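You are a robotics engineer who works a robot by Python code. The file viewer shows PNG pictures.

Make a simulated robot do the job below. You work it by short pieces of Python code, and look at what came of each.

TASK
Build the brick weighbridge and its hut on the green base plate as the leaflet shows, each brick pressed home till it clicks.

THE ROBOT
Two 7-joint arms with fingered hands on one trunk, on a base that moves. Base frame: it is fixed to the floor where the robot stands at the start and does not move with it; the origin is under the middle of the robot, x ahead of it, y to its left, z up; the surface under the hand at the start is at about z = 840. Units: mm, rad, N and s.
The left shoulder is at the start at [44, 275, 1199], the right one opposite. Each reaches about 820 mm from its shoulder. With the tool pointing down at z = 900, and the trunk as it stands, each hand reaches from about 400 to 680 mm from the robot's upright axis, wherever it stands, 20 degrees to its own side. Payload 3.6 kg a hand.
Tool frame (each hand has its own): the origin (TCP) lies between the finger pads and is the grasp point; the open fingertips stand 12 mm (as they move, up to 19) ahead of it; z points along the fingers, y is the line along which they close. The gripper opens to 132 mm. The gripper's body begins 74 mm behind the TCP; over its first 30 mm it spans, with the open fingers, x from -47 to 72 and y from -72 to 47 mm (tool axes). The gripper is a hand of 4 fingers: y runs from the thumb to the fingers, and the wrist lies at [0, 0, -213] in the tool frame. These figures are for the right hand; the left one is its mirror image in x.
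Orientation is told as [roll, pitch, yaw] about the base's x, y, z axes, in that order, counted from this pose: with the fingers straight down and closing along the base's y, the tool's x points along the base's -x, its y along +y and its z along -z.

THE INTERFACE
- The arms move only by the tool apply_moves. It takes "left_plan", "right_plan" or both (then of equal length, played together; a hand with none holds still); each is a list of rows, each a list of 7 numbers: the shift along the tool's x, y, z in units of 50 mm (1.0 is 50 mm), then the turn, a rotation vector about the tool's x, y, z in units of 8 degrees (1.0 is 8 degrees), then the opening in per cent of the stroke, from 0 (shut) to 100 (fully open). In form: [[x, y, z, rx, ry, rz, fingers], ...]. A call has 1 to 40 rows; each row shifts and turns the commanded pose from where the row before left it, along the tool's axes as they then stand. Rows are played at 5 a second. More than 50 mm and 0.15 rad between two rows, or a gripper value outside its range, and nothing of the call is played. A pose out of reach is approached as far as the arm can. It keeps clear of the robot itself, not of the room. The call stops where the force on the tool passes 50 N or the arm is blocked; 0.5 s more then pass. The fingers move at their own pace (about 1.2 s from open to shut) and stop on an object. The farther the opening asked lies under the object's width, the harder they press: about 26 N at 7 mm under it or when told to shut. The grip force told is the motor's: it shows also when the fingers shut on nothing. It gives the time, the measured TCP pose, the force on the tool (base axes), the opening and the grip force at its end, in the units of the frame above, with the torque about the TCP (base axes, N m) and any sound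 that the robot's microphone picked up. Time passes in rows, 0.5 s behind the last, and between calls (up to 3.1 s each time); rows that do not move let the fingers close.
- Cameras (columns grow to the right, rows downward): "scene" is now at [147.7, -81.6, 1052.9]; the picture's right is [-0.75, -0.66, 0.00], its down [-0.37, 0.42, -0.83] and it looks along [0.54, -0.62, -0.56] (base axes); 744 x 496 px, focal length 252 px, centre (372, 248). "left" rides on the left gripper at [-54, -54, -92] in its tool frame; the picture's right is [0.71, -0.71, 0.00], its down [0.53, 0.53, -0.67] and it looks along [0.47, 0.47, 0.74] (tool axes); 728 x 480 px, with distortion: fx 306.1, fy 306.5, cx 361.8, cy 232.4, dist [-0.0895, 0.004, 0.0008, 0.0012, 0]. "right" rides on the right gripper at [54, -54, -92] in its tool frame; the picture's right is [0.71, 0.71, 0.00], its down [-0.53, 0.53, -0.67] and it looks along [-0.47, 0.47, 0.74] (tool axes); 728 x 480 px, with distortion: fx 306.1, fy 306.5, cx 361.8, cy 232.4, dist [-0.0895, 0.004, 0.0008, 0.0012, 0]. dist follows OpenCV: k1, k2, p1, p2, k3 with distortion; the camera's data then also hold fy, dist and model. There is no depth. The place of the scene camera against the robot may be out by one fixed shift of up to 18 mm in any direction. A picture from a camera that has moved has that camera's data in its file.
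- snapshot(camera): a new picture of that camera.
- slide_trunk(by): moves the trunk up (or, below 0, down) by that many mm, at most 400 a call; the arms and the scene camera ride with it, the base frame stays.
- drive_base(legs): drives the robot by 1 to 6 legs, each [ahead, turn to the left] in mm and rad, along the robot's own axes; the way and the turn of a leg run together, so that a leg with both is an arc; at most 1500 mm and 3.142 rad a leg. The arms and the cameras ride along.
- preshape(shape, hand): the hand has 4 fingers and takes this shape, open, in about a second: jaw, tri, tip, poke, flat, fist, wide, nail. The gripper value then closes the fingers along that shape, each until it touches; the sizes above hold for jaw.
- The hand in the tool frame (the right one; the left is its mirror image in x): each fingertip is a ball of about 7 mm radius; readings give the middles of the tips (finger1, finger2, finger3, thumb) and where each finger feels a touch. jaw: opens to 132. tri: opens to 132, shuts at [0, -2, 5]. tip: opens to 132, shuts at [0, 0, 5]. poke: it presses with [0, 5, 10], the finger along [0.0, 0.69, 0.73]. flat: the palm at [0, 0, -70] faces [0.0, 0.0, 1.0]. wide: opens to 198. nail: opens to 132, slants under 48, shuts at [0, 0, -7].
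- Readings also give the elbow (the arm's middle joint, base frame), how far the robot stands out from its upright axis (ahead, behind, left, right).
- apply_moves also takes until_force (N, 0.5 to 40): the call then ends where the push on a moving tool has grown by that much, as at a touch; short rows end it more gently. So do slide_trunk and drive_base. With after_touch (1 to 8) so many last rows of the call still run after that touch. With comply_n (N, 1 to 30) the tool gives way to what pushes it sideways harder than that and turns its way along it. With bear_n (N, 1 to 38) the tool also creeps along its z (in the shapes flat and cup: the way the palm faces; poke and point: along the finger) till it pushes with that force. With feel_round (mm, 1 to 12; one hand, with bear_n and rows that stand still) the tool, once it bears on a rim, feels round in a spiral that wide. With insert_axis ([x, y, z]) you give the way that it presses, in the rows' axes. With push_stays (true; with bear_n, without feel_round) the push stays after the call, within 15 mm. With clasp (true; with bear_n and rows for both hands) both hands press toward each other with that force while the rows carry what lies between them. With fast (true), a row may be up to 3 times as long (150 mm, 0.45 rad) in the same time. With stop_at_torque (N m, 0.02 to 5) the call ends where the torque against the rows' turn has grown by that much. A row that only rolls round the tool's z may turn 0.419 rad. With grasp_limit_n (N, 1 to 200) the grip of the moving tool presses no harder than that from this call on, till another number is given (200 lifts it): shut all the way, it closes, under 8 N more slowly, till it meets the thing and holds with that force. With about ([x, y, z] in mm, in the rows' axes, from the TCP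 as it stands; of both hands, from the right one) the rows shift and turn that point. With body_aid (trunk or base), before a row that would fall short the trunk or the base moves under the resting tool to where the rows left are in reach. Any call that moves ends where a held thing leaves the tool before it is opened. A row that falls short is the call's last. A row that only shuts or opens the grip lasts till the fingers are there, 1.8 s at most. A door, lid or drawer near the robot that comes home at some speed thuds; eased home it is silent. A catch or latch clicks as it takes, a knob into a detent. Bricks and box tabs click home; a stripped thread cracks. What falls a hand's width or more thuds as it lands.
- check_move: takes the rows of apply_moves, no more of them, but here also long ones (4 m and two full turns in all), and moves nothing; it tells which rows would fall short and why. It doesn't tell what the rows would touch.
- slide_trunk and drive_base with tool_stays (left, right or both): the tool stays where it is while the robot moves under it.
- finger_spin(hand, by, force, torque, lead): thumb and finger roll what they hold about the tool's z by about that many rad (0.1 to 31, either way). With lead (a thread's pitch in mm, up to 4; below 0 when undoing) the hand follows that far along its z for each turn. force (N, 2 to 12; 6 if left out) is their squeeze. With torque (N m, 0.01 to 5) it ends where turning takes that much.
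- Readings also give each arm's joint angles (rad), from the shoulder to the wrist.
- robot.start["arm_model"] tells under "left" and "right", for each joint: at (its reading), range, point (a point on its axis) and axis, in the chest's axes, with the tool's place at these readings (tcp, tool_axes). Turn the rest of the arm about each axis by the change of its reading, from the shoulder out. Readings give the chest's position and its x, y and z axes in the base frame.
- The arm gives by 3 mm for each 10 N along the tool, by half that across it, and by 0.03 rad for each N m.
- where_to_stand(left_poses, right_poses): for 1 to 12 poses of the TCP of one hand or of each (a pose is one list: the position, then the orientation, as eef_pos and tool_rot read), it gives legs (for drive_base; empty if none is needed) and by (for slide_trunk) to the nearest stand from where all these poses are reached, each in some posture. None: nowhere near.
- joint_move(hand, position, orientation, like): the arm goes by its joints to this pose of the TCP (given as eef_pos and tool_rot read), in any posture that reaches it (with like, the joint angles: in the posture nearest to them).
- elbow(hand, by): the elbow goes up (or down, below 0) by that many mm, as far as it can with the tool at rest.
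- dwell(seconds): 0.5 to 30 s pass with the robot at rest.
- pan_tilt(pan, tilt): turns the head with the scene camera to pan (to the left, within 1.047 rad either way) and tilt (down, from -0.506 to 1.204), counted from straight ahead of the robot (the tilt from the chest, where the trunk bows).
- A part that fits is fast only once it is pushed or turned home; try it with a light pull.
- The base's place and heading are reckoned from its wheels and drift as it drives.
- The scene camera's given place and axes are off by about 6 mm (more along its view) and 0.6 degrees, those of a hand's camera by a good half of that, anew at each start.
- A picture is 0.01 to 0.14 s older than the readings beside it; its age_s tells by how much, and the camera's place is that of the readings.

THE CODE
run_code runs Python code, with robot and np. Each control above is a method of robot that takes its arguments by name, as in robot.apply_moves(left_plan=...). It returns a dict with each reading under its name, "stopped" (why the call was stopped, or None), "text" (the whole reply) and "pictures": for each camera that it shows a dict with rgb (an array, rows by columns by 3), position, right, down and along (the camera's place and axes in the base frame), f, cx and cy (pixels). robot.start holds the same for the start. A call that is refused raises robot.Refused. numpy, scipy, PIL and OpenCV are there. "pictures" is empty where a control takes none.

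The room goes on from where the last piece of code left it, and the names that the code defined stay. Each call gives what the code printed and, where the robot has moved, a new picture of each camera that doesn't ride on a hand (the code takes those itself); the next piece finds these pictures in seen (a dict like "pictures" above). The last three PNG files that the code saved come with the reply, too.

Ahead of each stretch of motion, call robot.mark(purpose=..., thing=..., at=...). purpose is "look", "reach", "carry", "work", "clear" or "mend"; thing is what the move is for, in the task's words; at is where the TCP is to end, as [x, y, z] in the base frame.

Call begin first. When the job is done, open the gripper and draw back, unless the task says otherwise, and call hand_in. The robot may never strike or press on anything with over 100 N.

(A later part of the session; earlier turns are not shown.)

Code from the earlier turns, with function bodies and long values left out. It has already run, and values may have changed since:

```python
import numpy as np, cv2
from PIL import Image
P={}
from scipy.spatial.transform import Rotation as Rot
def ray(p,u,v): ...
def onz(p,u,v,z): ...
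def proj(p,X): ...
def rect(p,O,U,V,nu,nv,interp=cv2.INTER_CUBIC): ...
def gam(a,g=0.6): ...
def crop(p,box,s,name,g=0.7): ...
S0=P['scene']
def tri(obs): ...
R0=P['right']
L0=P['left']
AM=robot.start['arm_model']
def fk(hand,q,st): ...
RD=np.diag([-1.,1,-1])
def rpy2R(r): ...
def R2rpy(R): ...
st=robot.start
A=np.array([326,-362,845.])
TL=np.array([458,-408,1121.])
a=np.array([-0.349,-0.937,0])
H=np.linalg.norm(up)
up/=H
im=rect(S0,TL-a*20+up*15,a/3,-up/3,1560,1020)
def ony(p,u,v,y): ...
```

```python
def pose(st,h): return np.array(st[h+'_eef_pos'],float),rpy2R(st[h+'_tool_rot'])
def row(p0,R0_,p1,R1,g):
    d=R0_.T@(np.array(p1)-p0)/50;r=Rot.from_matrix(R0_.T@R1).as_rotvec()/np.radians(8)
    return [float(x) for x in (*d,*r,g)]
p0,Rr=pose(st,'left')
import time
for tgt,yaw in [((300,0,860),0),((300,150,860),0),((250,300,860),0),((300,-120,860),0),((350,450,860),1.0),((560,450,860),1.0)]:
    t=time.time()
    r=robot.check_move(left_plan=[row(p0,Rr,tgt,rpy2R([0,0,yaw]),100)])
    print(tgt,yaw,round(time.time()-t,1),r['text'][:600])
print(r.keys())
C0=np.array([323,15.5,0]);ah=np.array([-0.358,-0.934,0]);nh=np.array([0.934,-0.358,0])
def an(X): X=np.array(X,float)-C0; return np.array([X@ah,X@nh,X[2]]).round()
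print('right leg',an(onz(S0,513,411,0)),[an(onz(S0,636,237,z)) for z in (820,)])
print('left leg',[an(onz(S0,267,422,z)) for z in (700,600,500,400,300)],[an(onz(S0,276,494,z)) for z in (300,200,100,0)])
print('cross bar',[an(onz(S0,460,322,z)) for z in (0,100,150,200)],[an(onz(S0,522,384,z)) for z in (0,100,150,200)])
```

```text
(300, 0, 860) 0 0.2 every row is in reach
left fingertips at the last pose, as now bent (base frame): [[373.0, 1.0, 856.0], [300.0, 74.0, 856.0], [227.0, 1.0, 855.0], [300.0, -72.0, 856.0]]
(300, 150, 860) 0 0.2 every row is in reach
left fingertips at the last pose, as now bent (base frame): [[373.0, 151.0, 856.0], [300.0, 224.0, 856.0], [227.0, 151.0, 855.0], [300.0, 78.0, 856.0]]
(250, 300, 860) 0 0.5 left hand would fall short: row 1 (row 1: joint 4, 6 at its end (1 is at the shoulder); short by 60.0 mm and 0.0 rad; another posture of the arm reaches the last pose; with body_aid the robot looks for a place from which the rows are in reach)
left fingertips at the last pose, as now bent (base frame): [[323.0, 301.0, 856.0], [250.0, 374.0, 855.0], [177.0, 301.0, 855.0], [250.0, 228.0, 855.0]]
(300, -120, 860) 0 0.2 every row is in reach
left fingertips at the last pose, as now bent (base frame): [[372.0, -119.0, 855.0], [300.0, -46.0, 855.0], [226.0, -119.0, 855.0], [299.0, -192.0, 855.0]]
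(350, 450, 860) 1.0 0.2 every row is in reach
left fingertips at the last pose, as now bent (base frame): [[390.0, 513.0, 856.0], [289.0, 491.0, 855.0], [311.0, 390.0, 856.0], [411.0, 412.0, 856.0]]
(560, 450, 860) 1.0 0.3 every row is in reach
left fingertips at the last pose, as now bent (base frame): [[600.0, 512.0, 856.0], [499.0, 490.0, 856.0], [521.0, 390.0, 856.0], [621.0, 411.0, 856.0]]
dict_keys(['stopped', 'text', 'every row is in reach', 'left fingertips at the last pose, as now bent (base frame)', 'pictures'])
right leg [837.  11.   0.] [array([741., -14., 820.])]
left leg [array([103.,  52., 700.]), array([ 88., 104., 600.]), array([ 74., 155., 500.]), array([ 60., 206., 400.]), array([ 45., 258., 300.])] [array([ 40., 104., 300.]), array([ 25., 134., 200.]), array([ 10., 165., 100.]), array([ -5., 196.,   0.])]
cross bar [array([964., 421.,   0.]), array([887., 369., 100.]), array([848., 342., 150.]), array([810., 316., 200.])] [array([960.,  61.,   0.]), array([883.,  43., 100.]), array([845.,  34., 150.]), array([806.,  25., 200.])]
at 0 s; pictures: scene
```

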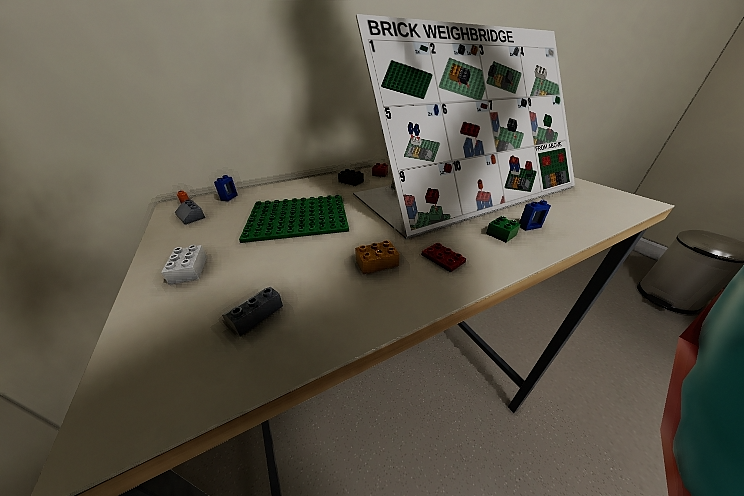

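```python
from scipy.optimize import least_squares
def cr(x,y,ox,oy,s): return ((x+.5)/s-.5+ox,(y+.5)/s-.5+oy)
ra=lambda x,y:cr(x,y,220,0,4); sa=lambda x,y:cr(x,y,140,150,5); sb=lambda x,y:cr(x,y,320,140,5)
cor=[(sa(497,445),ra(805,905)),(sa(1042,388),ra(798,568)),
(sb(590,527),ra(1052,207)),(sb(640,552),ra(1102,175)),(sb(690,578),ra(1150,143)),(sb(553,545),ra(1073,252)),(sb(602,572),ra(1122,220)),(sb(652,600),ra(1172,190)),
(sa(1113,488),ra(1045,547)),(sa(1172,476),ra(1044,502)),(sa(1232,463),ra(1043,455)),
((357,14),ra(443,1100)),(sb(432,487),ra(925,325)),(sa(203,208),ra(477,1155)),(sa(148,572),ra(957,997)),(sa(190,497),ra(890,1008))]
def adj(p,x):
    q=dict(p);R=Rot.from_rotvec(x[3:6]).as_matrix()
    q['position']=np.array(p['position'])+x[:3]
    for k in('right','down','along'):q[k]=R@np.array(p[k])
    return q
def res(x):
    s=adj(S0,x[:6]);r=adj(R0,x[6:12]);out=[];Xs=[]
    for a_,b_ in cor:
        X,_=tri([(s,*a_),(r,*b_)]);Xs.append(X)
        out+=list(proj(s,X)-a_)+list(proj(r,X)-b_)
    out+=[(np.linalg.norm(Xs[0]-Xs[1])-160)/1.0,(Xs[0][2]-Xs[1][2])/1]
    out+=list(x[:3]/12)+list(x[3:6]/0.01)+list(x[6:9]/3)+list(x[9:12]/0.005)
    res.Xs=Xs
    return np.array(out)
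o=least_squares(res,np.zeros(12),x_scale=[1]*3+[.002]*3+[1]*3+[.002]*3);print(o.x.round(3),np.abs(o.fun).max())
for X in res.Xs:print(X.round(),an(X))
S0c=adj(S0,o.x[:6])
for n,uv,z in [('slopeN',sa(560,757),864),('white',sa(207,527),864),('orange',sa(1185,493),864),('redpl',sb(621,562),851),('green',sb(927,408),864),('winN',sb(1093,313),883),('slopeF',sa(252,268),864),('winF',sa(410,138),883),('round',sa(203,208),864),('black',sa(1055,115),864),('red',sa(1203,72),864),('hidden',sa(1265,190),841),('back1',sa(85,262),841),('back2',sa(900,125),841),('back3',sa(1150,78),841),('tabR',(675,205),841)]:
    X=onz(S0c,*uv,z);print(n,X.round(),an(X))
```

```text
[ 1.2950e+01  7.4530e+00 -1.9023e+01 -5.0000e-03  1.0000e-03  5.0000e-03
 -8.0900e-01 -4.6600e-01  1.1890e+00  4.0000e-03 -0.0000e+00 -0.0000e+00] 1.585287149556251
[ 509. -179.  841.] [115. 244. 841.]
[ 413. -307.  841.] [269. 200. 841.]
[ 283. -349.  845.] [355.  93. 845.]
[ 267. -347.  846.] [358.  77. 846.]
[ 251. -344.  846.] [362.  62. 846.]
[ 285. -334.  846.] [340.  90. 846.]
[ 269. -331.  846.] [343.  74. 846.]
[ 253. -329.  846.] [346.  58. 846.]
[ 343. -263.  858.] [253. 118. 858.]
[ 335. -277.  858.] [269. 116. 858.]
[ 327. -291.  859.] [285. 113. 859.]
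[ 473. -398. 1104.] [ 332.  288. 1104.]
[ 331. -345.  840.] [334. 137. 840.]
[ 729. -175.  856.] [ 32. 447. 856.]
[489. -93. 854.] [ 42. 194. 854.]
[ 515. -110.  854.] [ 48. 224. 854.]
slopeN [ 351. -125.  864.] [121.  77. 864.]
white [ 481. -106.  864.] [ 57. 191. 864.]
orange [ 322. -267.  864.] [264. 100. 864.]
redpl [ 265. -332.  851.] [345.  70. 851.]
green [ 229. -442.  864.] [461.  76. 864.]
winN [ 205. -496.  883.] [520.  73. 883.]
slopeF [ 633. -164.  864.] [ 57. 353. 864.]
winF [ 664. -232.  883.] [109. 407. 883.]
round [ 703. -171.  864.] [ 38. 422. 864.]
black [ 553. -451.  864.] [353. 382. 864.]
red [ 548. -545.  864.] [443. 411. 864.]
hidden [ 468. -490.  841.] [420. 316. 841.]
back1 [ 748. -137.  841.] [-10. 452. 841.]
back2 [ 651. -441.  841.] [309. 469. 841.]
back3 [ 614. -581.  841.] [452. 485. 841.]
tabR [  23. -771.  841.] [841.   2. 841.]
at 0 s; pictures: none, as the robot has not moved
```

```python
def ik(hand,p,R,stt,q0,elb=None,w=0.02):
    lo,hi=np.array(AM[hand]['range']).T;lo=lo+0.03;hi=hi-0.03
    q=np.clip(np.array(q0,float),lo,hi)
    for it in range(80):
        t,T,pts,ax=fk(hand,q,stt)
        e=np.r_[(p-t)/300,Rot.from_matrix(R@T.T).as_rotvec()]
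        J=np.vstack([np.cross(ax,t-pts).T/300,ax.T])
        Jp=J.T@np.linalg.inv(J@J.T+1e-4*np.eye(6));dq=Jp@e
        if elb is not None:
            Je=np.cross(ax,pts[3]-pts).T/300;Je[:,3:]=0
            N=np.eye(7)-Jp@J;g=N@(Je.T@((elb-pts[3])/300));dq=dq+g*0.8
        m=np.abs(dq).max()
        if m>0.3:dq*=0.3/m
        q=np.clip(q+dq,lo,hi)
        if m<2e-4:break
    t,T,pts,ax=fk(hand,q,stt)
    return q,np.linalg.norm(p-t)+300*np.linalg.norm(Rot.from_matrix(R@T.T).as_rotvec()),pts
def W(a_,n_,z=0): return C0+a_*ah+n_*nh+np.array([0,0,z])
hn=np.arctan2(nh[1],nh[0])
def fake(a_,n_,th,dz):
    h=hn-np.radians(th);Rz=Rot.from_euler('z',h).as_matrix()
    return {'chest position':W(a_,n_)+Rz@np.array([4.8,0,1173.5+dz]),'chest axes':(Rz@np.array(robot.start['chest axes']).T).T},h
LF=np.array([W(a_,137+151*s,838+266*s) for a_ in np.arange(333,800,15) for s in np.linspace(0,1,22)])
def segd(P_,A_,B_):
    d=B_-A_;t=np.clip((P_-A_)@d/(d@d),0,1);return np.linalg.norm(P_-A_-t[:,None]*d,axis=1).min()
def clear(p,R,pts): return segd(LF,pts[3],pts[5]),segd(LF,pts[5],p-R[:,2]*74)
q0=robot.start['left_joint angles']
items=dict(orange=(268,115),slopeN=(123,85),white=(57,205),redpl=(351,76),winN=(535,82),winF=(110,430),round=(35,445),black=(360,400),red=(455,430),hid=(445,345),front=(200,245),tower=(262,300))
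for stand in [(370,-260,25,0),(370,-260,25,120),(370,-240,35,120),(370,-220,50,120)]:
    f,h=fake(*stand);print(stand,'shoulder',an(fk('left',q0,f)[2][1]))
    for k,(a_,n_) in items.items():
        p=W(a_,n_,860);R=rpy2R([0,0,np.radians(53)])
        sh=fk('left',q0,f)[2][1];d=p-sh;d[2]=0;d/=np.linalg.norm(d);l=np.array([-d[1],d[0],0])
        q,e,pts=ik('left',p,R,f,q0,elb=(sh+p+[0,0,213])/2+l*200+[0,0,150])
        print('  ',k,round(e,1),q.round(2),an(pts[3]),np.round(clear(p,R,pts)))
print('rear',[an(onz(R0,u,v,0)) for u,v in [(708,5),(712,55),(722,60)]],[an(onz(L0,u,v,0)) for u,v in [(368,250),(440,230),(372,258),(440,240)]])
crop(L0,(330,190,500,310),7,'a.png')
```

```text
(370, -260, 25, 0) shoulder [ 139. -105. 1200.]
   orange 0.0 [ 1.66  1.11 -2.1   2.37 -1.91  0.9   1.78] [  60.  194. 1258.] [150.  93.]
   slopeN 81.4 [ 1.23  1.74 -1.91  2.48 -2.11  0.99  1.38] [-112.   79. 1246.] [259. 230.]
   white 0.0 [ 1.15  1.81 -1.73  2.15 -1.68  0.91  0.75] [-121.   64. 1253.] [282. 276.]
   redpl 0.0 [ 1.74  0.77 -2.04  2.28 -1.83  0.89  2.03] [ 170.  202. 1260.] [167. 101.]
   winN 0.0 [ 1.81  0.29 -1.92  1.63 -1.36  0.92  1.72] [ 312.  154. 1243.] [164.  96.]
   winF 0.0 [ 1.38  1.18 -1.89  1.07 -1.11  1.06  0.18] [  21.  188. 1204.] [259. 266.]
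   round 0.0 [ 1.28  1.22 -1.82  0.87 -1.05  1.11 -0.07] [   3.  181. 1187.] [315. 338.]
   black 0.0 [ 1.54  0.68 -1.94  0.93 -1.08  1.09  0.57] [ 181.  208. 1193.] [ 58. 116.]
   red 37.8 [ 1.44  0.22 -1.65  0.14 -1.21  1.36  0.33] [ 300.  158. 1128.] [  7. 121.]
   hid 0.0 [ 1.6   0.53 -1.95  0.98 -1.1   1.07  0.78] [ 231.  196. 1198.] [13. 65.]
   front 0.0 [ 1.61  1.34 -2.08  2.   -1.58  0.87  1.06] [  -8.  167. 1258.] [135. 133.]
   tower 0.0 [ 1.61  1.11 -2.02  1.71 -1.39  0.91  0.94] [  56.  195. 1246.] [76. 76.]
(370, -260, 25, 120) shoulder [ 139. -105. 1320.]
   orange 0.0 [ 1.27  0.95 -2.01  2.11 -2.18  0.89  1.81] [  70.  200. 1266.] [150.  93.]
   slopeN 0.0 [ 0.49  1.44 -1.39  2.31 -2.37  1.    1.38] [-110.   86. 1245.] [265. 230.]
   white 0.0 [ 0.6   1.53 -1.37  1.92 -1.91  0.81  0.83] [-111.   90. 1279.] [282. 276.]
   redpl 0.0 [ 1.43  0.62 -2.09  2.03 -2.1   0.86  2.07] [ 184.  205. 1271.] [167. 101.]
   winN 0.0 [ 1.56  0.13 -2.03  1.38 -1.5   0.82  1.71] [ 330.  141. 1269.] [164.  96.]
   winF 0.0 [ 1.09  0.94 -1.73  0.71 -1.12  0.97  0.04] [  58.  190. 1225.] [249. 266.]
   round 1.9 [ 0.98  0.83 -1.52  0.24 -1.11  1.12 -0.34] [  76.  181. 1186.] [275. 338.]
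   black 0.1 [ 1.26  0.4  -1.88  0.43 -1.07  1.05  0.35] [ 229.  178. 1204.] [ 40. 116.]
   red 85.0 [ 1.22  0.28 -1.49  0.36 -1.47  1.18  0.46] [ 261.  159. 1191.] [16. 91.]
   hid 0.1 [ 1.34  0.29 -1.95  0.56 -1.09  1.01  0.6 ] [ 268.  166. 1215.] [11. 65.]
   front 0.0 [ 1.18  1.17 -1.86  1.78 -1.81  0.8   1.11] [   6.  181. 1278.] [135. 133.]
   tower 0.0 [ 1.29  0.95 -1.91  1.48 -1.55  0.81  0.95] [  76.  202. 1272.] [76. 76.]
(370, -240, 35, 120) shoulder [ 170.  -47. 1320.]
   orange 0.0 [ 1.04  1.14 -1.91  2.3  -2.4   1.01  1.98] [  76.  249. 1244.] [150.  93.]
   slopeN 0.0 [-0.46  1.33 -0.54  2.41 -2.52  1.14  1.25] [-128.   58. 1215.] [265. 230.]
   white 0.0 [-0.39  1.56 -0.46  2.05 -2.05  0.83  0.87] [-118.   99. 1278.] [282. 276.]
   redpl 0.0 [ 1.33  0.74 -2.11  2.21 -2.31  0.95  2.34] [ 221.  259. 1255.] [142. 101.]
   winN 0.0 [ 1.54  0.29 -2.05  1.62 -1.69  0.8   2.03] [ 364.  197. 1276.] [164.  96.]
   winF 0.0 [ 0.86  1.33 -1.54  1.18 -1.32  0.85  0.28] [  17.  227. 1256.] [262. 266.]
   round 0.0 [ 0.72  1.34 -1.41  0.98 -1.21  0.9  -0.01] [-1.000e+00  2.140e+02  1.244e+03] [321. 338.]
   black 0.0 [ 1.26  0.87 -1.87  1.12 -1.32  0.86  0.77] [ 180.  264. 1254.] [ 79. 116.]
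   red 0.6 [ 1.2   0.37 -1.68  0.25 -1.21  1.12  0.4 ] [ 311.  207. 1188.] [ 37. 145.]
   hid 0.0 [ 1.34  0.69 -1.94  1.16 -1.34  0.86  1.01] [ 240.  256. 1257.] [38. 65.]
   front 0.0 [ 0.84  1.42 -1.61  2.01 -2.02  0.84  1.28] [  -6.  216. 1274.] [135. 133.]
   tower 0.0 [ 1.12  1.24 -1.81  1.76 -1.79  0.8   1.18] [  64.  250. 1278.] [76. 76.]
(370, -220, 50, 120) shoulder [ 227.   18. 1320.]
   orange 0.0 [ 0.21  1.32 -1.28  2.48 -2.65  1.22  1.97] [  55.  268. 1196.] [150.  93.]
   slopeN 4.5 [-1.12  0.43  0.11  2.45 -2.67  1.31  0.55] [ -68. -107. 1171.] [263. 230.]
   white 15.2 [-1.12  1.05  0.21  2.13 -2.2   0.92  0.68] [-108.   62. 1256.] [277. 275.]
   redpl 0.0 [ 1.1   0.91 -2.09  2.41 -2.58  1.14  2.63] [ 279.  317. 1217.] [ 88. 101.]
   winN 0.0 [ 1.48  0.51 -2.08  1.91 -1.97  0.83  2.44] [ 428.  258. 1276.] [135.  96.]
   winF 0.0 [-0.18  1.57 -0.61  1.47 -1.46  0.78  0.39] [   6.  252. 1276.] [265. 266.]
   round 0.0 [-0.36  1.51 -0.43  1.26 -1.31  0.81  0.07] [ -12.  234. 1265.] [327. 338.]
   black 0.0 [ 1.    1.32 -1.69  1.58 -1.61  0.8   1.08] [ 166.  328. 1275.] [ 98. 116.]
   red 0.0 [ 1.17  1.05 -1.81  1.22 -1.37  0.84  0.95] [ 259.  329. 1260.] [110. 145.]
   hid 0.0 [ 1.2   1.13 -1.86  1.62 -1.66  0.8   1.37] [ 239.  333. 1276.] [55. 65.]
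   front 0.0 [-0.4   1.5  -0.49  2.19 -2.22  0.92  1.32] [ -18.  228. 1262.] [135. 133.]
   tower 0.0 [ 0.37  1.56 -1.18  2.04 -2.04  0.84  1.35] [  56.  287. 1276.] [76. 76.]
rear [array([  -12., -1031.,     0.]), array([ -229., -1074.,     0.]), array([ -266., -1134.,     0.])] [array([ -391., -1046.,     0.]), array([   30., -1065.,     0.]), array([ -396., -1118.,     0.]), array([   11., -1139.,     0.])]
at 0 s; pictures: a.png
```

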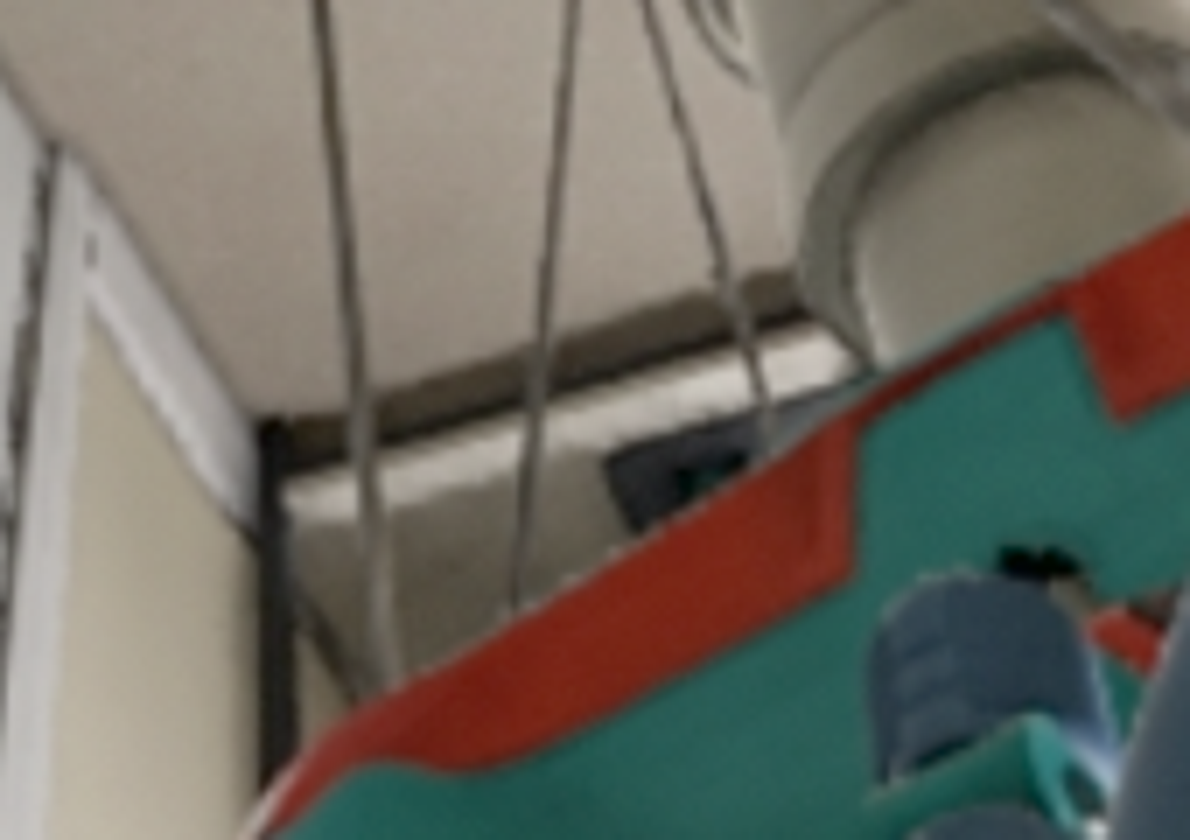

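```python
def sim(a_,n_,th,legs):
    for s,t in legs:
        t=-np.degrees(t);m=np.radians(th+t/2);c=s*np.sinc(np.radians(t)/2/np.pi)
        a_+=c*np.sin(m);n_+=c*np.cos(m);th+=t
    return a_,n_,th
def brief(r,h='left'):
    print('t',r['time'],'stop',r['stopped'],'pos',r[h+'_eef_pos'],'rot',r[h+'_tool_rot'],'F',r[h+'_ft_force'],'T',r[h+'_wrist_torque'],'open',r[h+'_opening'],'grip',r[h+'_grip_force'])
    print('  q',r[h+'_joint angles'],'elbow',an(r[h+'_elbow']),'tcp',an(r[h+'_eef_pos']))
    known=('time','left_','right_','trunk travel','robot x','stands out','chest','head pan')
    for l in r['text'].split('\n'):
        if not l.startswith(known) or (l.startswith(h) and ('touch' in l or 'mean' in l)):print('  >',l)
robot.mark(purpose='reach',thing='stand at the base plate and bricks',at=[330,-270,1290])
r=robot.slide_trunk(by=140);brief(r)
r=robot.drive_base(legs=[[-55,-0.785]]);brief(r);print(r['robot x, y, heading'],r['chest position'])
st=r
```

```text
t 2.3 stop None pos [350.8, -54.6, 1295.5] rot [0.0, 0.003, 0.001] F [-0.3, 0.1, 0.0] T [0.03, 0.0, -0.02] open 131.9 grip 0.0
  q [1.923, 0.342, -1.112, 1.471, -1.234, 1.751, 0.024] elbow [-200.  -69. 1447.] tcp [  56.   51. 1296.]
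t 5.4 stop None pos [178.2, -240.7, 1297.1] rot [0.0, 0.0, -0.784] F [0.0, -0.3, 0.6] T [0.01, 0.02, 0.04] open 131.9 grip 0.1
  q [1.927, 0.34, -1.11, 1.466, -1.232, 1.752, 0.023] elbow [  27.   51. 1452.] tcp [ 291.  -44. 1297.]
[-29.3, 41.8, -0.783] [-28.4, 46.1, 1310.8]
at 5 s; pictures: scene
```

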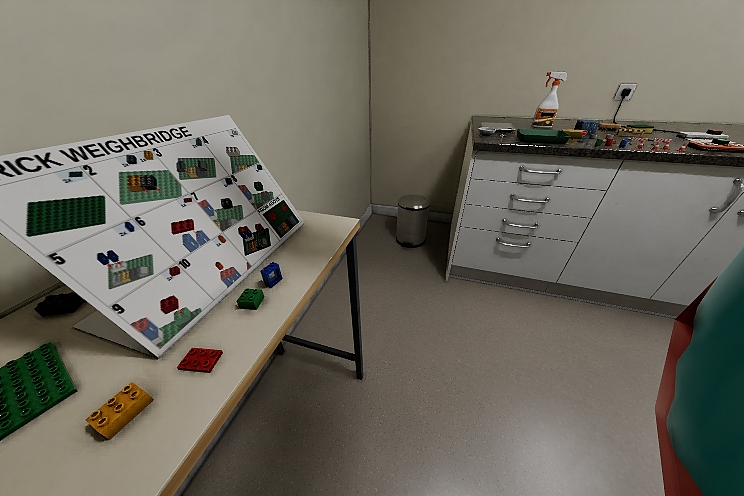

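```python
S1=seen['scene']
print(an([*st['robot x, y, heading'][:2],0]),[an(onz(S1,*uv,0)) for uv in [(447,280),(690,318),(362,378)]])
R1=robot.snapshot(camera='right')['pictures']['right'];L1=robot.snapshot(camera='left')['pictures']['left']
Image.fromarray(R1['rgb']).save('r.png');Image.fromarray(L1['rgb']).save('l.png')
print(S1['position'],st['right_eef_pos'],an(st['right_eef_pos']),an(st['right_elbow']))
def plan(x):
    return [[0,x[0]],[x[1],0],[90,x[2]]]
a0,n0,_=an([*st['robot x, y, heading'][:2],0]);th0=np.degrees(hn-st['robot x, y, heading'][2])
o2=least_squares(lambda x:np.array(sim(a0,n0,th0,plan(x)))-[372,-250,35],[-0.8,200,0.6]);print(plan(o2.x),th0)
```

```text
[ 102. -338.    0.] [array([1680., -349.,    0.]), array([ 1759., -1759.,     0.]), array([836.,  -1.,   0.])]
[  17.5 -115.7 1192.7] [-73.4, -548.1, 1296.7] [ 668. -168. 1297.] [ 677. -429. 1380.]
[[0, np.float64(-0.9537288813351062)], [np.float64(200.5176213743696), 0], [90, np.float64(0.7598382440709404)]] 23.890884797661467
at 5 s; pictures: r.png, l.png
```

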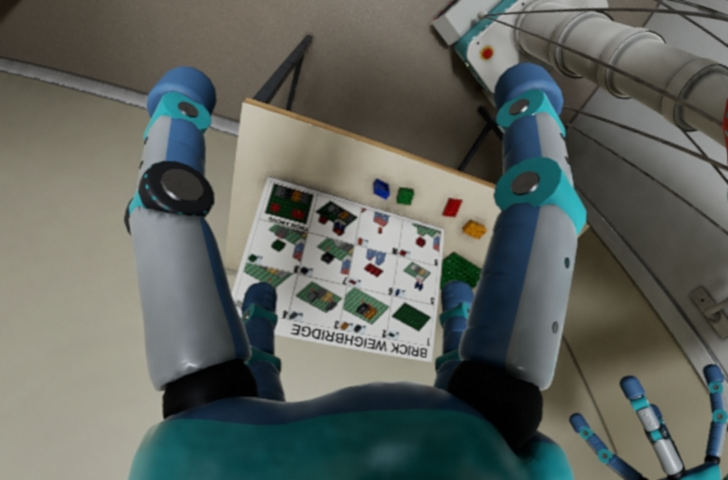

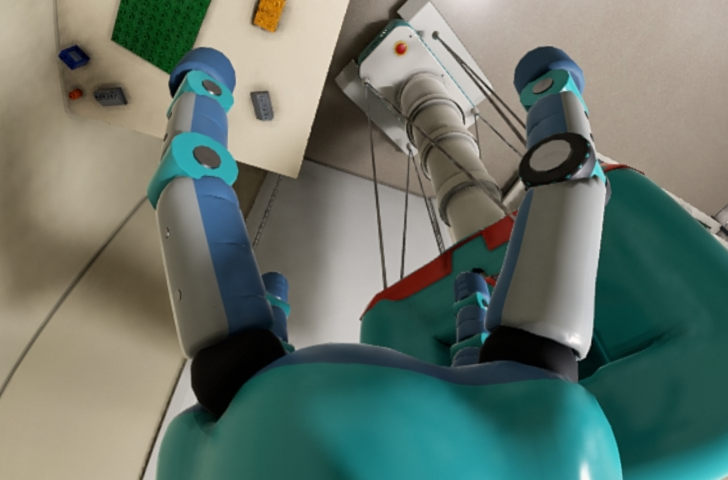

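```python
def loc(X,st):
    x,y,h=st['robot x, y, heading'];d=np.array(X)-[x,y,0];return (Rot.from_euler('z',-h).as_matrix()@d).round()
for uv in [(335,78),(398,12),(428,0),(493,88),(358,60),(392,20),(366,82),(437,36)]:
    print(uv,[loc(onz(L1,*uv,z),st) for z in (50,120,250)])
print('leg',an(onz(R1,308,37,0)),[an(onz(R1,480,107,z)) for z in (0,100)],an(onz(R1,461,168,200)))
print('corners',an(onz(L1,297,179,838)),an(onz(R1,243,99,838)),an(onz(L1,66,110,838)))
crop(L1,(30,0,520,200),3,'a.png');crop(R1,(230,0,600,370),4,'b.png')
```

```text
(335, 78) [array([232., 220.,  50.]), array([240., 203., 120.]), array([257., 171., 250.])]
(398, 12) [array([ 227., -121.,   50.]), array([ 236., -120.,  120.]), array([ 253., -119.,  250.])]
(428, 0) [array([ 181., -226.,   50.]), array([ 192., -219.,  120.]), array([ 213., -208.,  250.])]
(493, 88) [array([-263., -229.,   50.]), array([-228., -223.,  120.]), array([-164., -211.,  250.])]
(358, 60) [array([213., 104.,  50.]), array([223.,  93., 120.]), array([241.,  72., 250.])]
(392, 20) [array([223., -87.,  50.]), array([232., -88., 120.]), array([249., -90., 250.])]
(366, 82) [array([129., 141.,  50.]), array([143., 128., 120.]), array([170., 104., 250.])]
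(437, 36) [array([  61., -175.,   50.]), array([  79., -172.,  120.]), array([ 112., -165.,  250.])]
leg [823.  24.   0.] [array([19., 13.,  0.]), array([ 68.,  -5., 100.])] [ 37. 239. 200.]
corners [-10. -12. 838.] [829.  -0. 838.] [ -9. 464. 838.]
at 5 s; pictures: a.png, b.png
```

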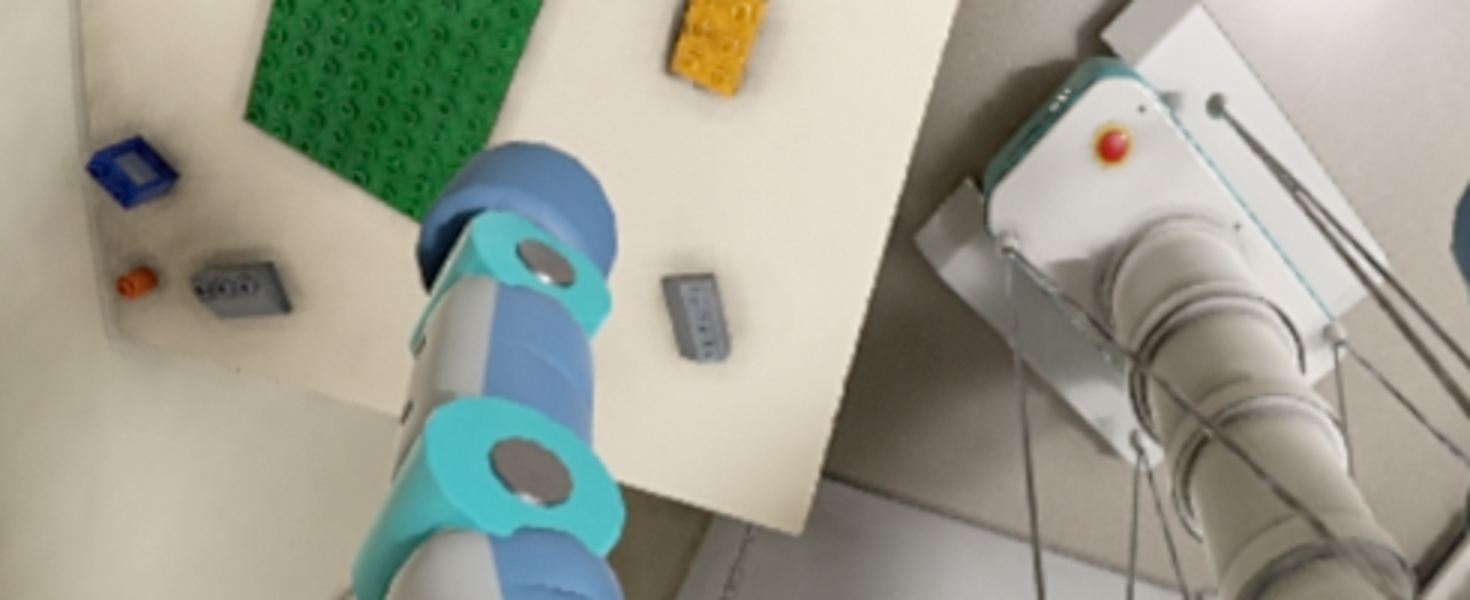

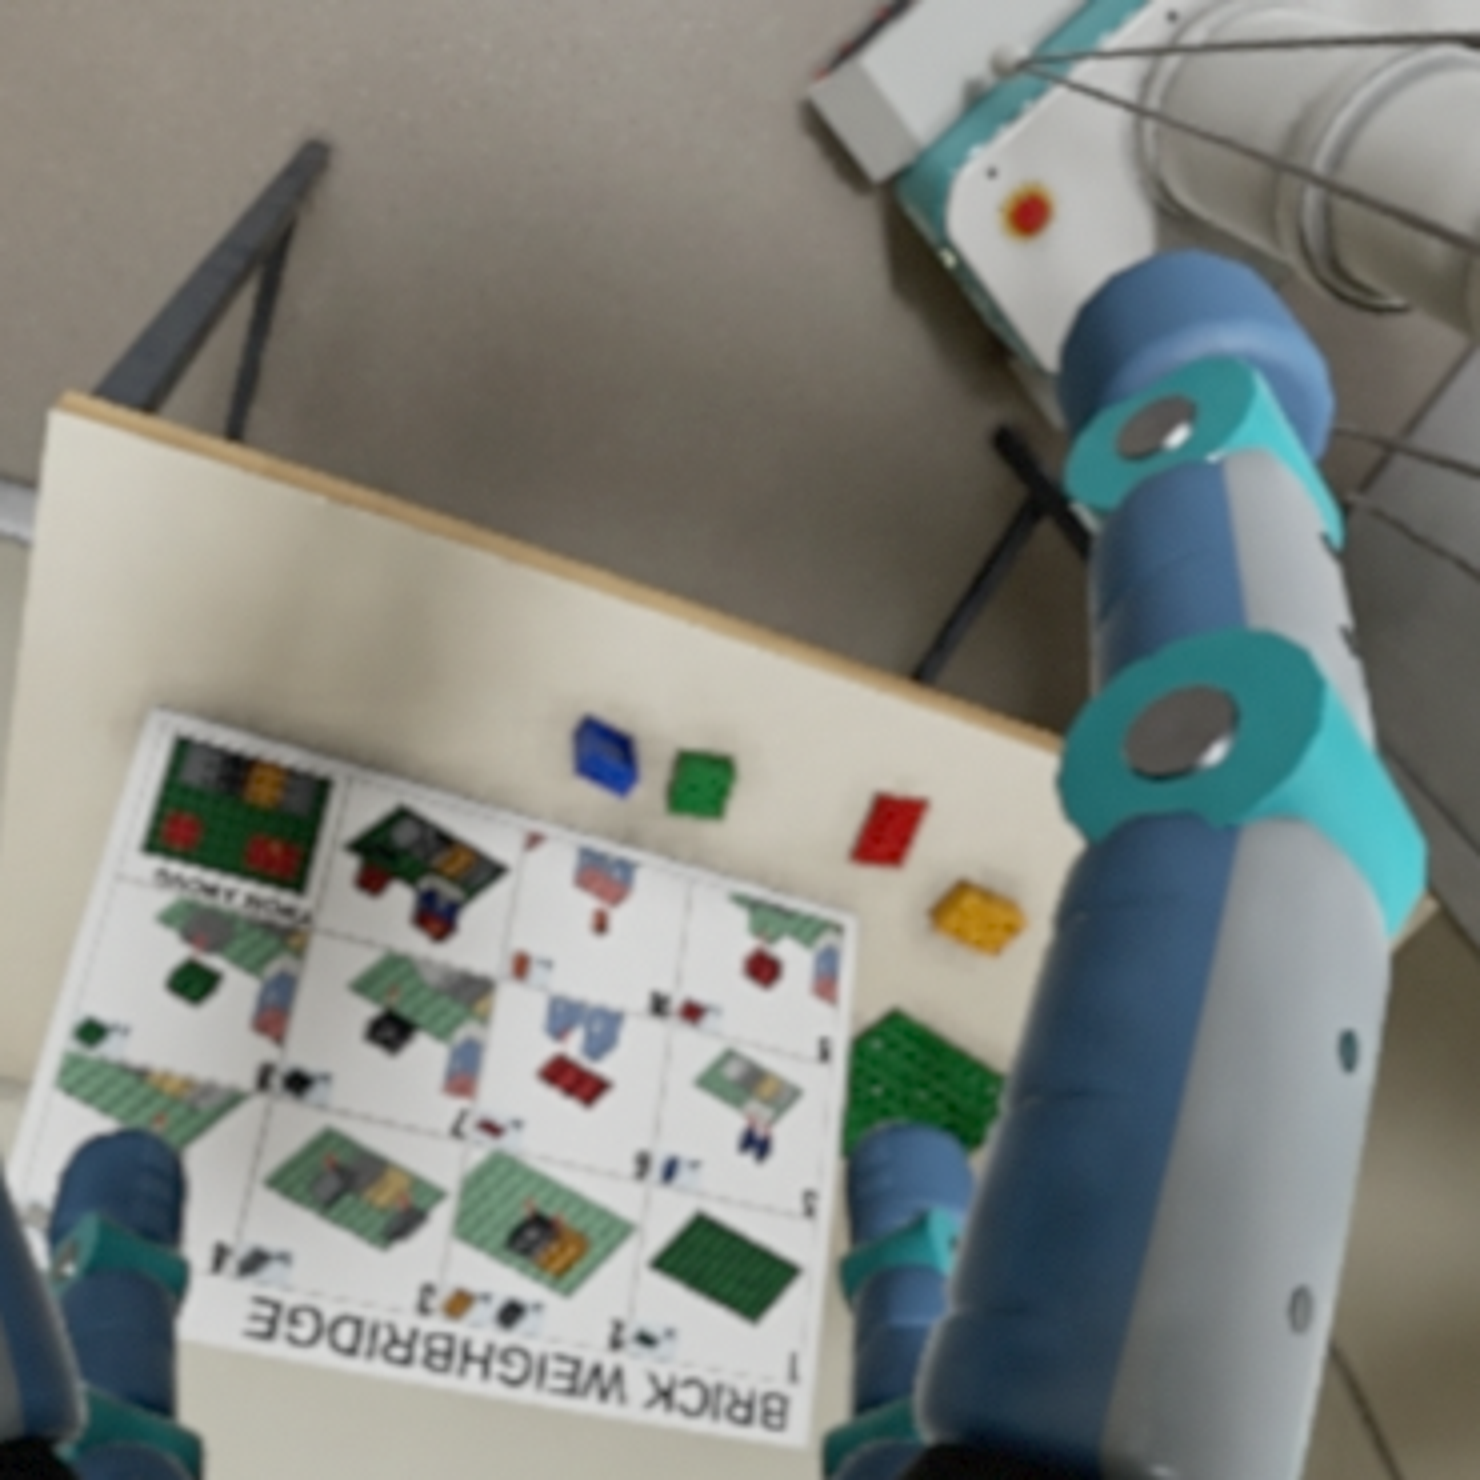

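```python
def plan(x): return [[-25,float(x[0])],[float(x[1]),0],[90,float(x[2])]]
o2=least_squares(lambda x:np.array(sim(a0,n0,th0,plan(x)))-[372,-255,35],[-0.8,200,0.6]);print(plan(o2.x))
robot.mark(purpose='reach',thing='stand at the base plate and bricks',at=[100,-600,1296])
r=robot.drive_base(legs=plan(o2.x));brief(r);st=r
print(an([*st['robot x, y, heading'][:2],0]),np.degrees(hn-st['robot x, y, heading'][2]))
robot.mark(purpose='look',thing='leaflet and base plate',at=st['left_eef_pos'])
r=robot.pan_tilt(pan=0.72,tilt=0.68);st=r
R2=robot.snapshot(camera='right')['pictures']['right'];L2=robot.snapshot(camera='left')['pictures']['left']
Image.fromarray(R2['rgb']).save('r.png');Image.fromarray(L2['rgb']).save('l.png')
```

```text
[[-25, -0.9293818662481828], [221.1514736049612, 0], [90, 0.7354912289840194]]
t 12.1 stop None pos [99.9, -562.1, 1295.7] rot [0.002, 0.003, -0.968] F [0.8, 0.8, 0.0] T [-0.01, -0.02, -0.01] open 131.9 grip 0.0
  q [1.925, 0.34, -1.11, 1.468, -1.232, 1.752, 0.024] elbow [ 375.  140. 1449.] tcp [ 619.   -2. 1296.]
[ 373. -258.    0.] 34.605195566607854
at 14 s; pictures: scene, r.png, l.png
```

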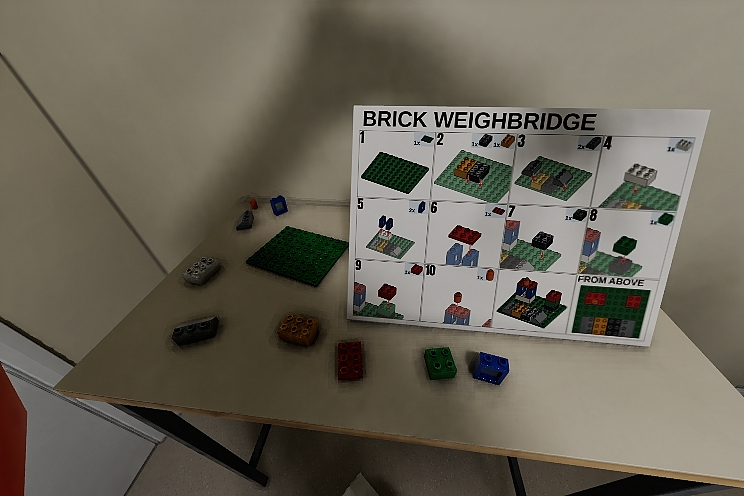

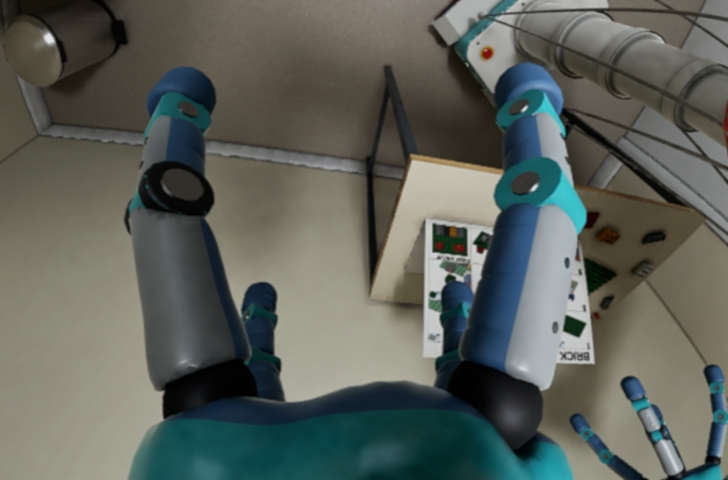

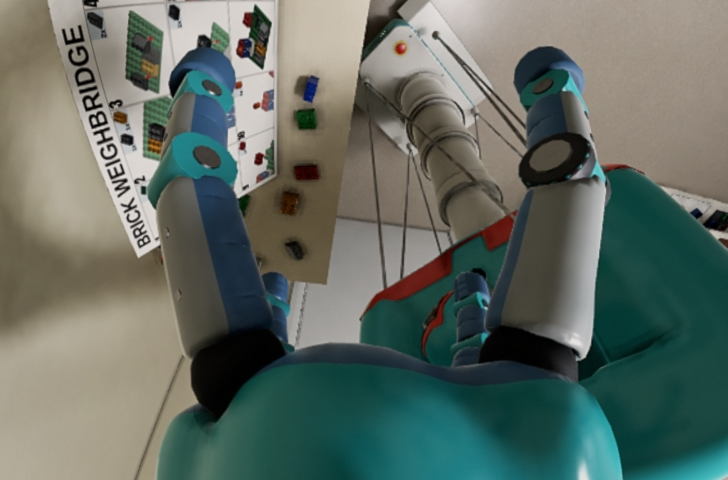

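```python
S2=seen['scene'];print({k:v for k,v in S2.items() if k!='rgb'})
acc=[S2['rgb'].astype(float)]+[robot.snapshot(camera='scene')['pictures']['scene']['rgb'].astype(float) for i in range(5)]
print(np.abs(acc[0]-acc[1]).mean())
S2['rgb']=np.mean(acc,0).round().astype(np.uint8)
crop(S2,(485,265,665,350),9,'a.png',0.6)
crop(S2,(425,130,700,280),5.5,'b.png',0.7)
crop(S2,(345,195,510,335),9,'c.png',0.7)
```

```text
{'position': array([  92.2, -330.3, 1183.5]), 'right': array([-2.468e-01, -9.691e-01, -6.000e-04]), 'down': array([-0.6113,  0.1562, -0.7758]), 'along': array([ 0.7519, -0.1912, -0.631 ]), 'f': 251.6, 'cx': 372.0, 'cy': 248.0, 'age_s': 0.019}
0.7879135232396809
at 14 s; pictures: a.png, b.png, c.png
```

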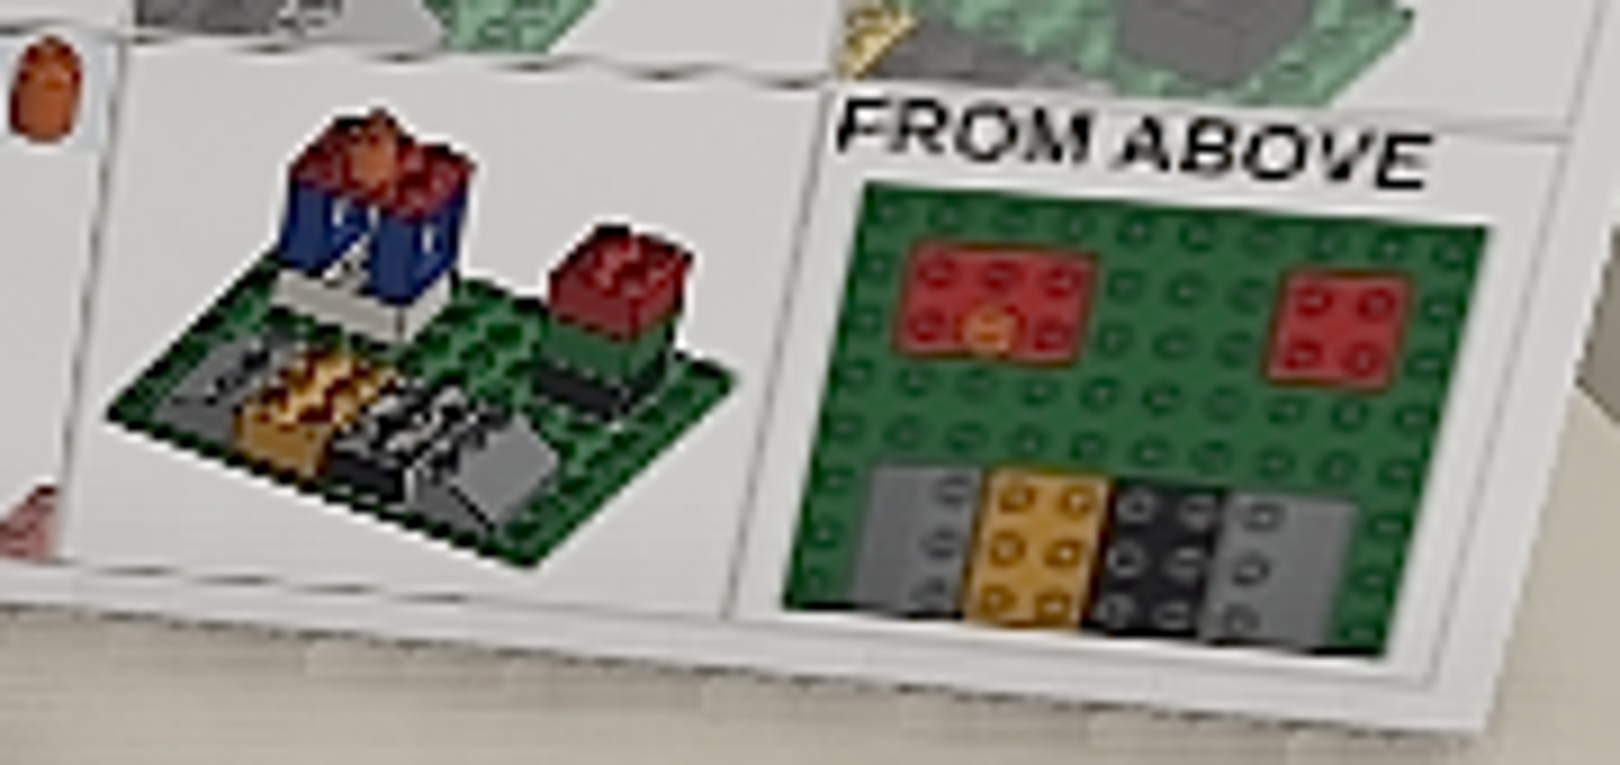

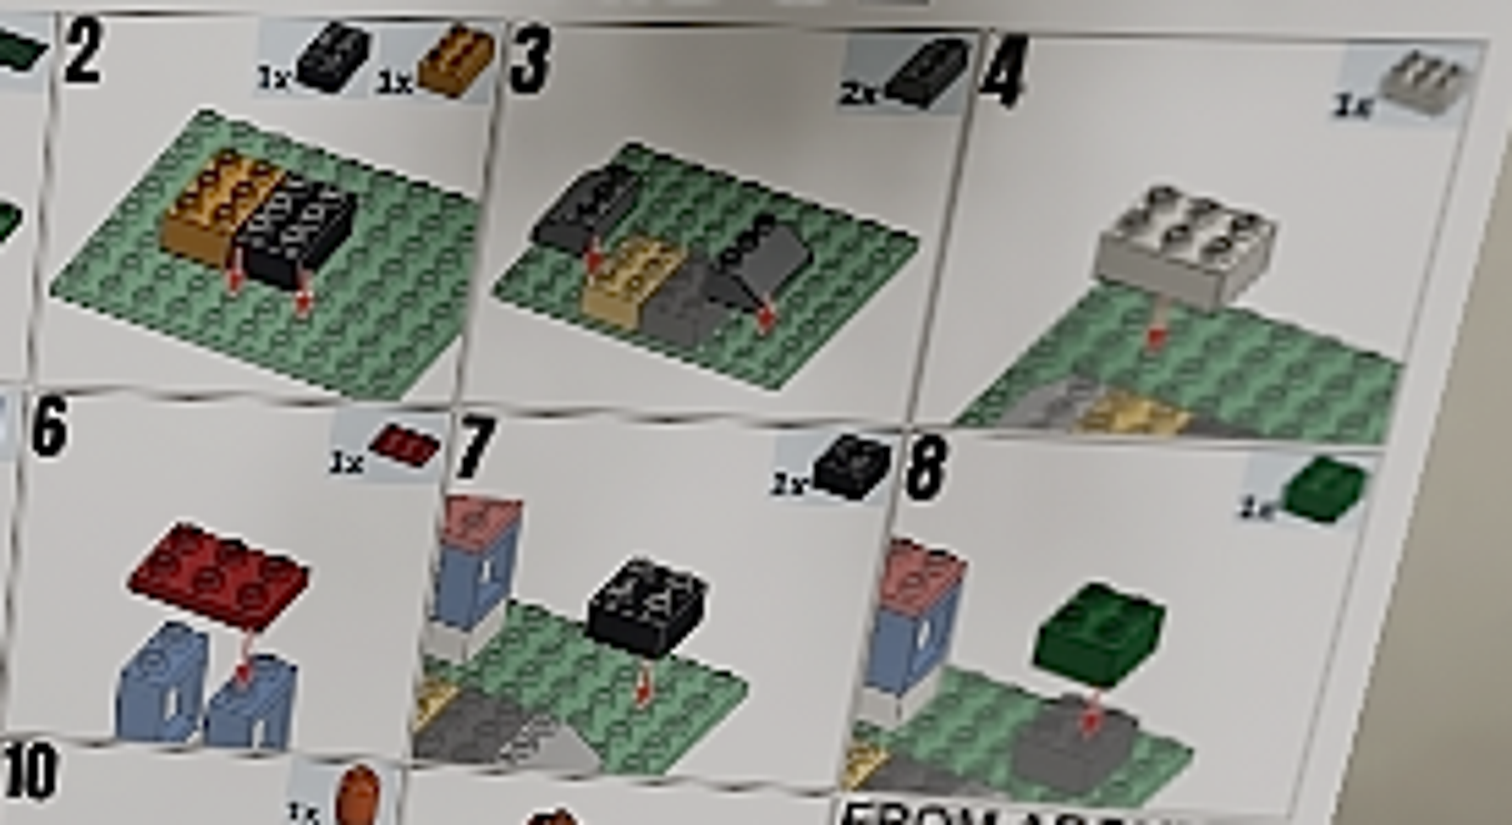

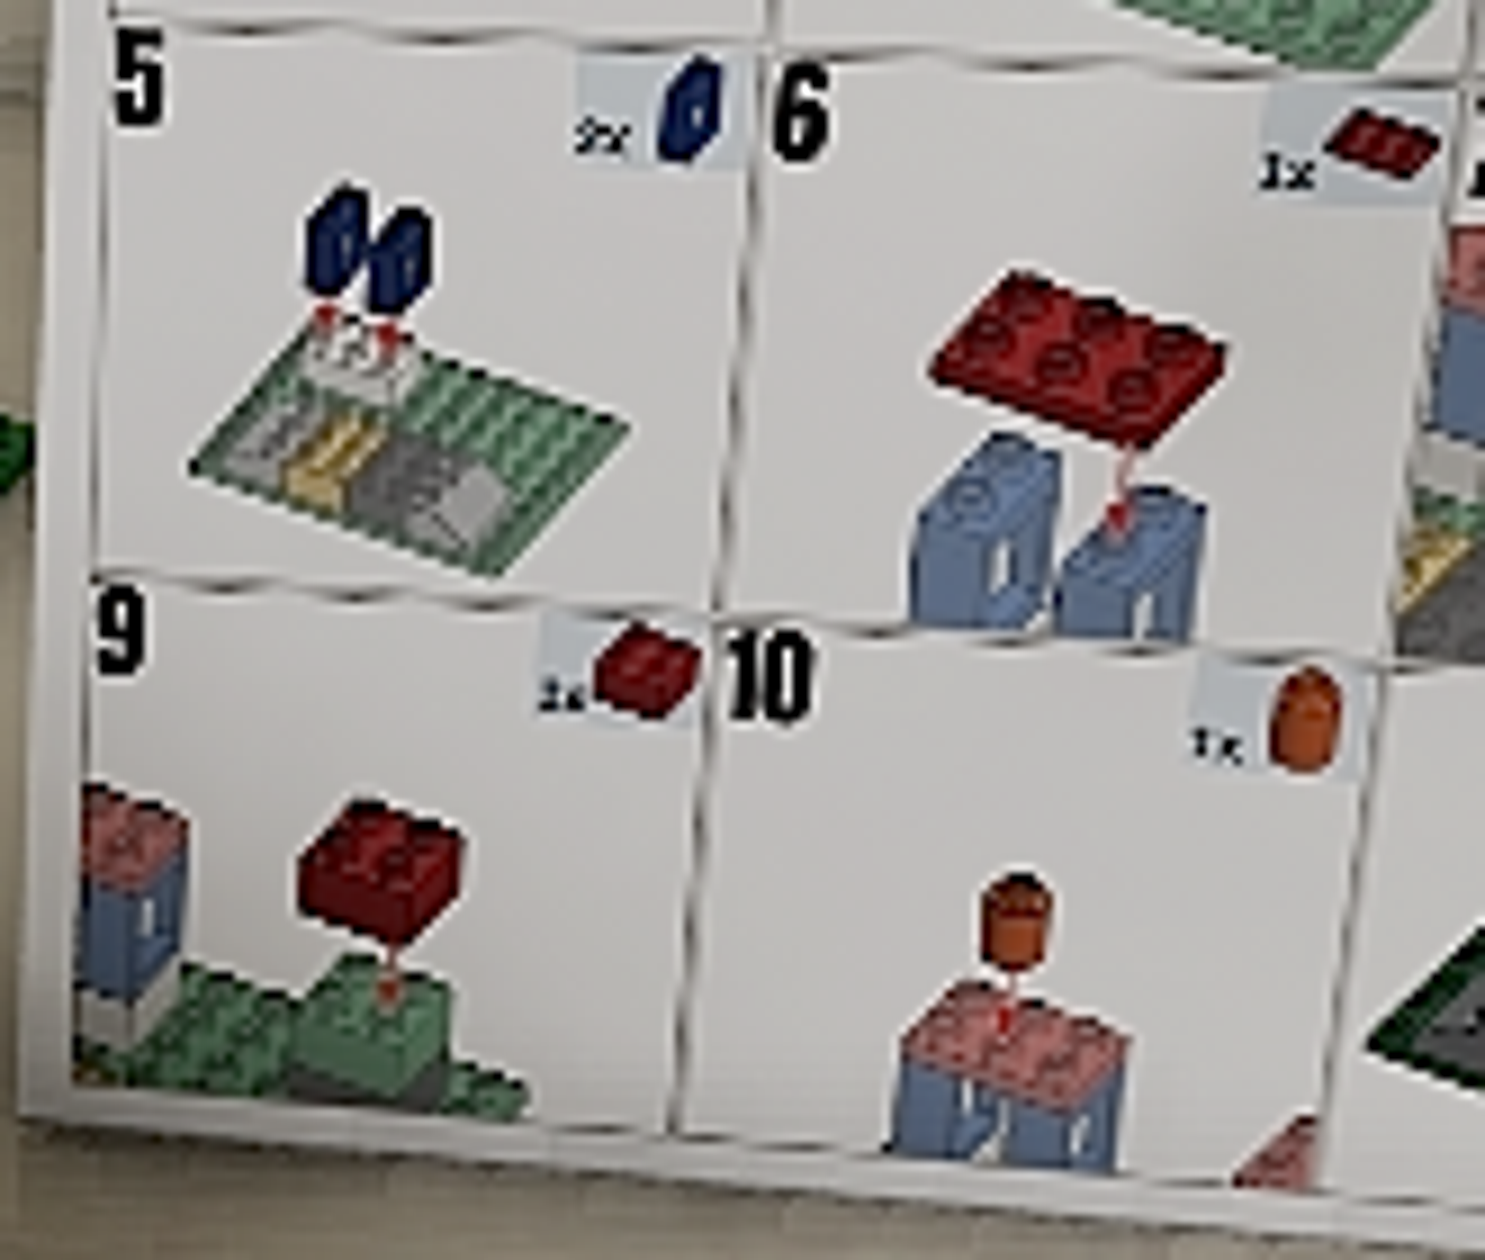

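```python
robot.mark(purpose='reach',thing='yellow 2x3 brick',at=W(268,105,852).round().tolist())
r=robot.preshape(shape='tip',hand='left');brief(r);st=r
print(r['left_fingertips'])
R3=robot.snapshot(camera='right')['pictures']['right'];L3=robot.snapshot(camera='left')['pictures']['left']
crop(R3,(540,330,728,480),6,'a.png');Image.fromarray(L3['rgb']).save('l.png')
```

```text
t 15.1 stop None pos [100.2, -562.6, 1295.4] rot [0.002, 0.003, -0.968] F [-0.5, -0.8, -0.3] T [-0.03, 0.05, 0.01] open 131.9 grip 0.2
  q [1.927, 0.34, -1.11, 1.468, -1.232, 1.752, 0.024] elbow [ 375.  140. 1449.] tcp [ 6.200e+02 -1.000e+00  1.295e+03]
[[-95.5, -0.3, -7.8], [-0.3, 73.3, 5.8], [95.0, -0.2, -8.2], [0.2, -72.4, 5.2]]
at 15 s; pictures: scene, a.png, l.png
```

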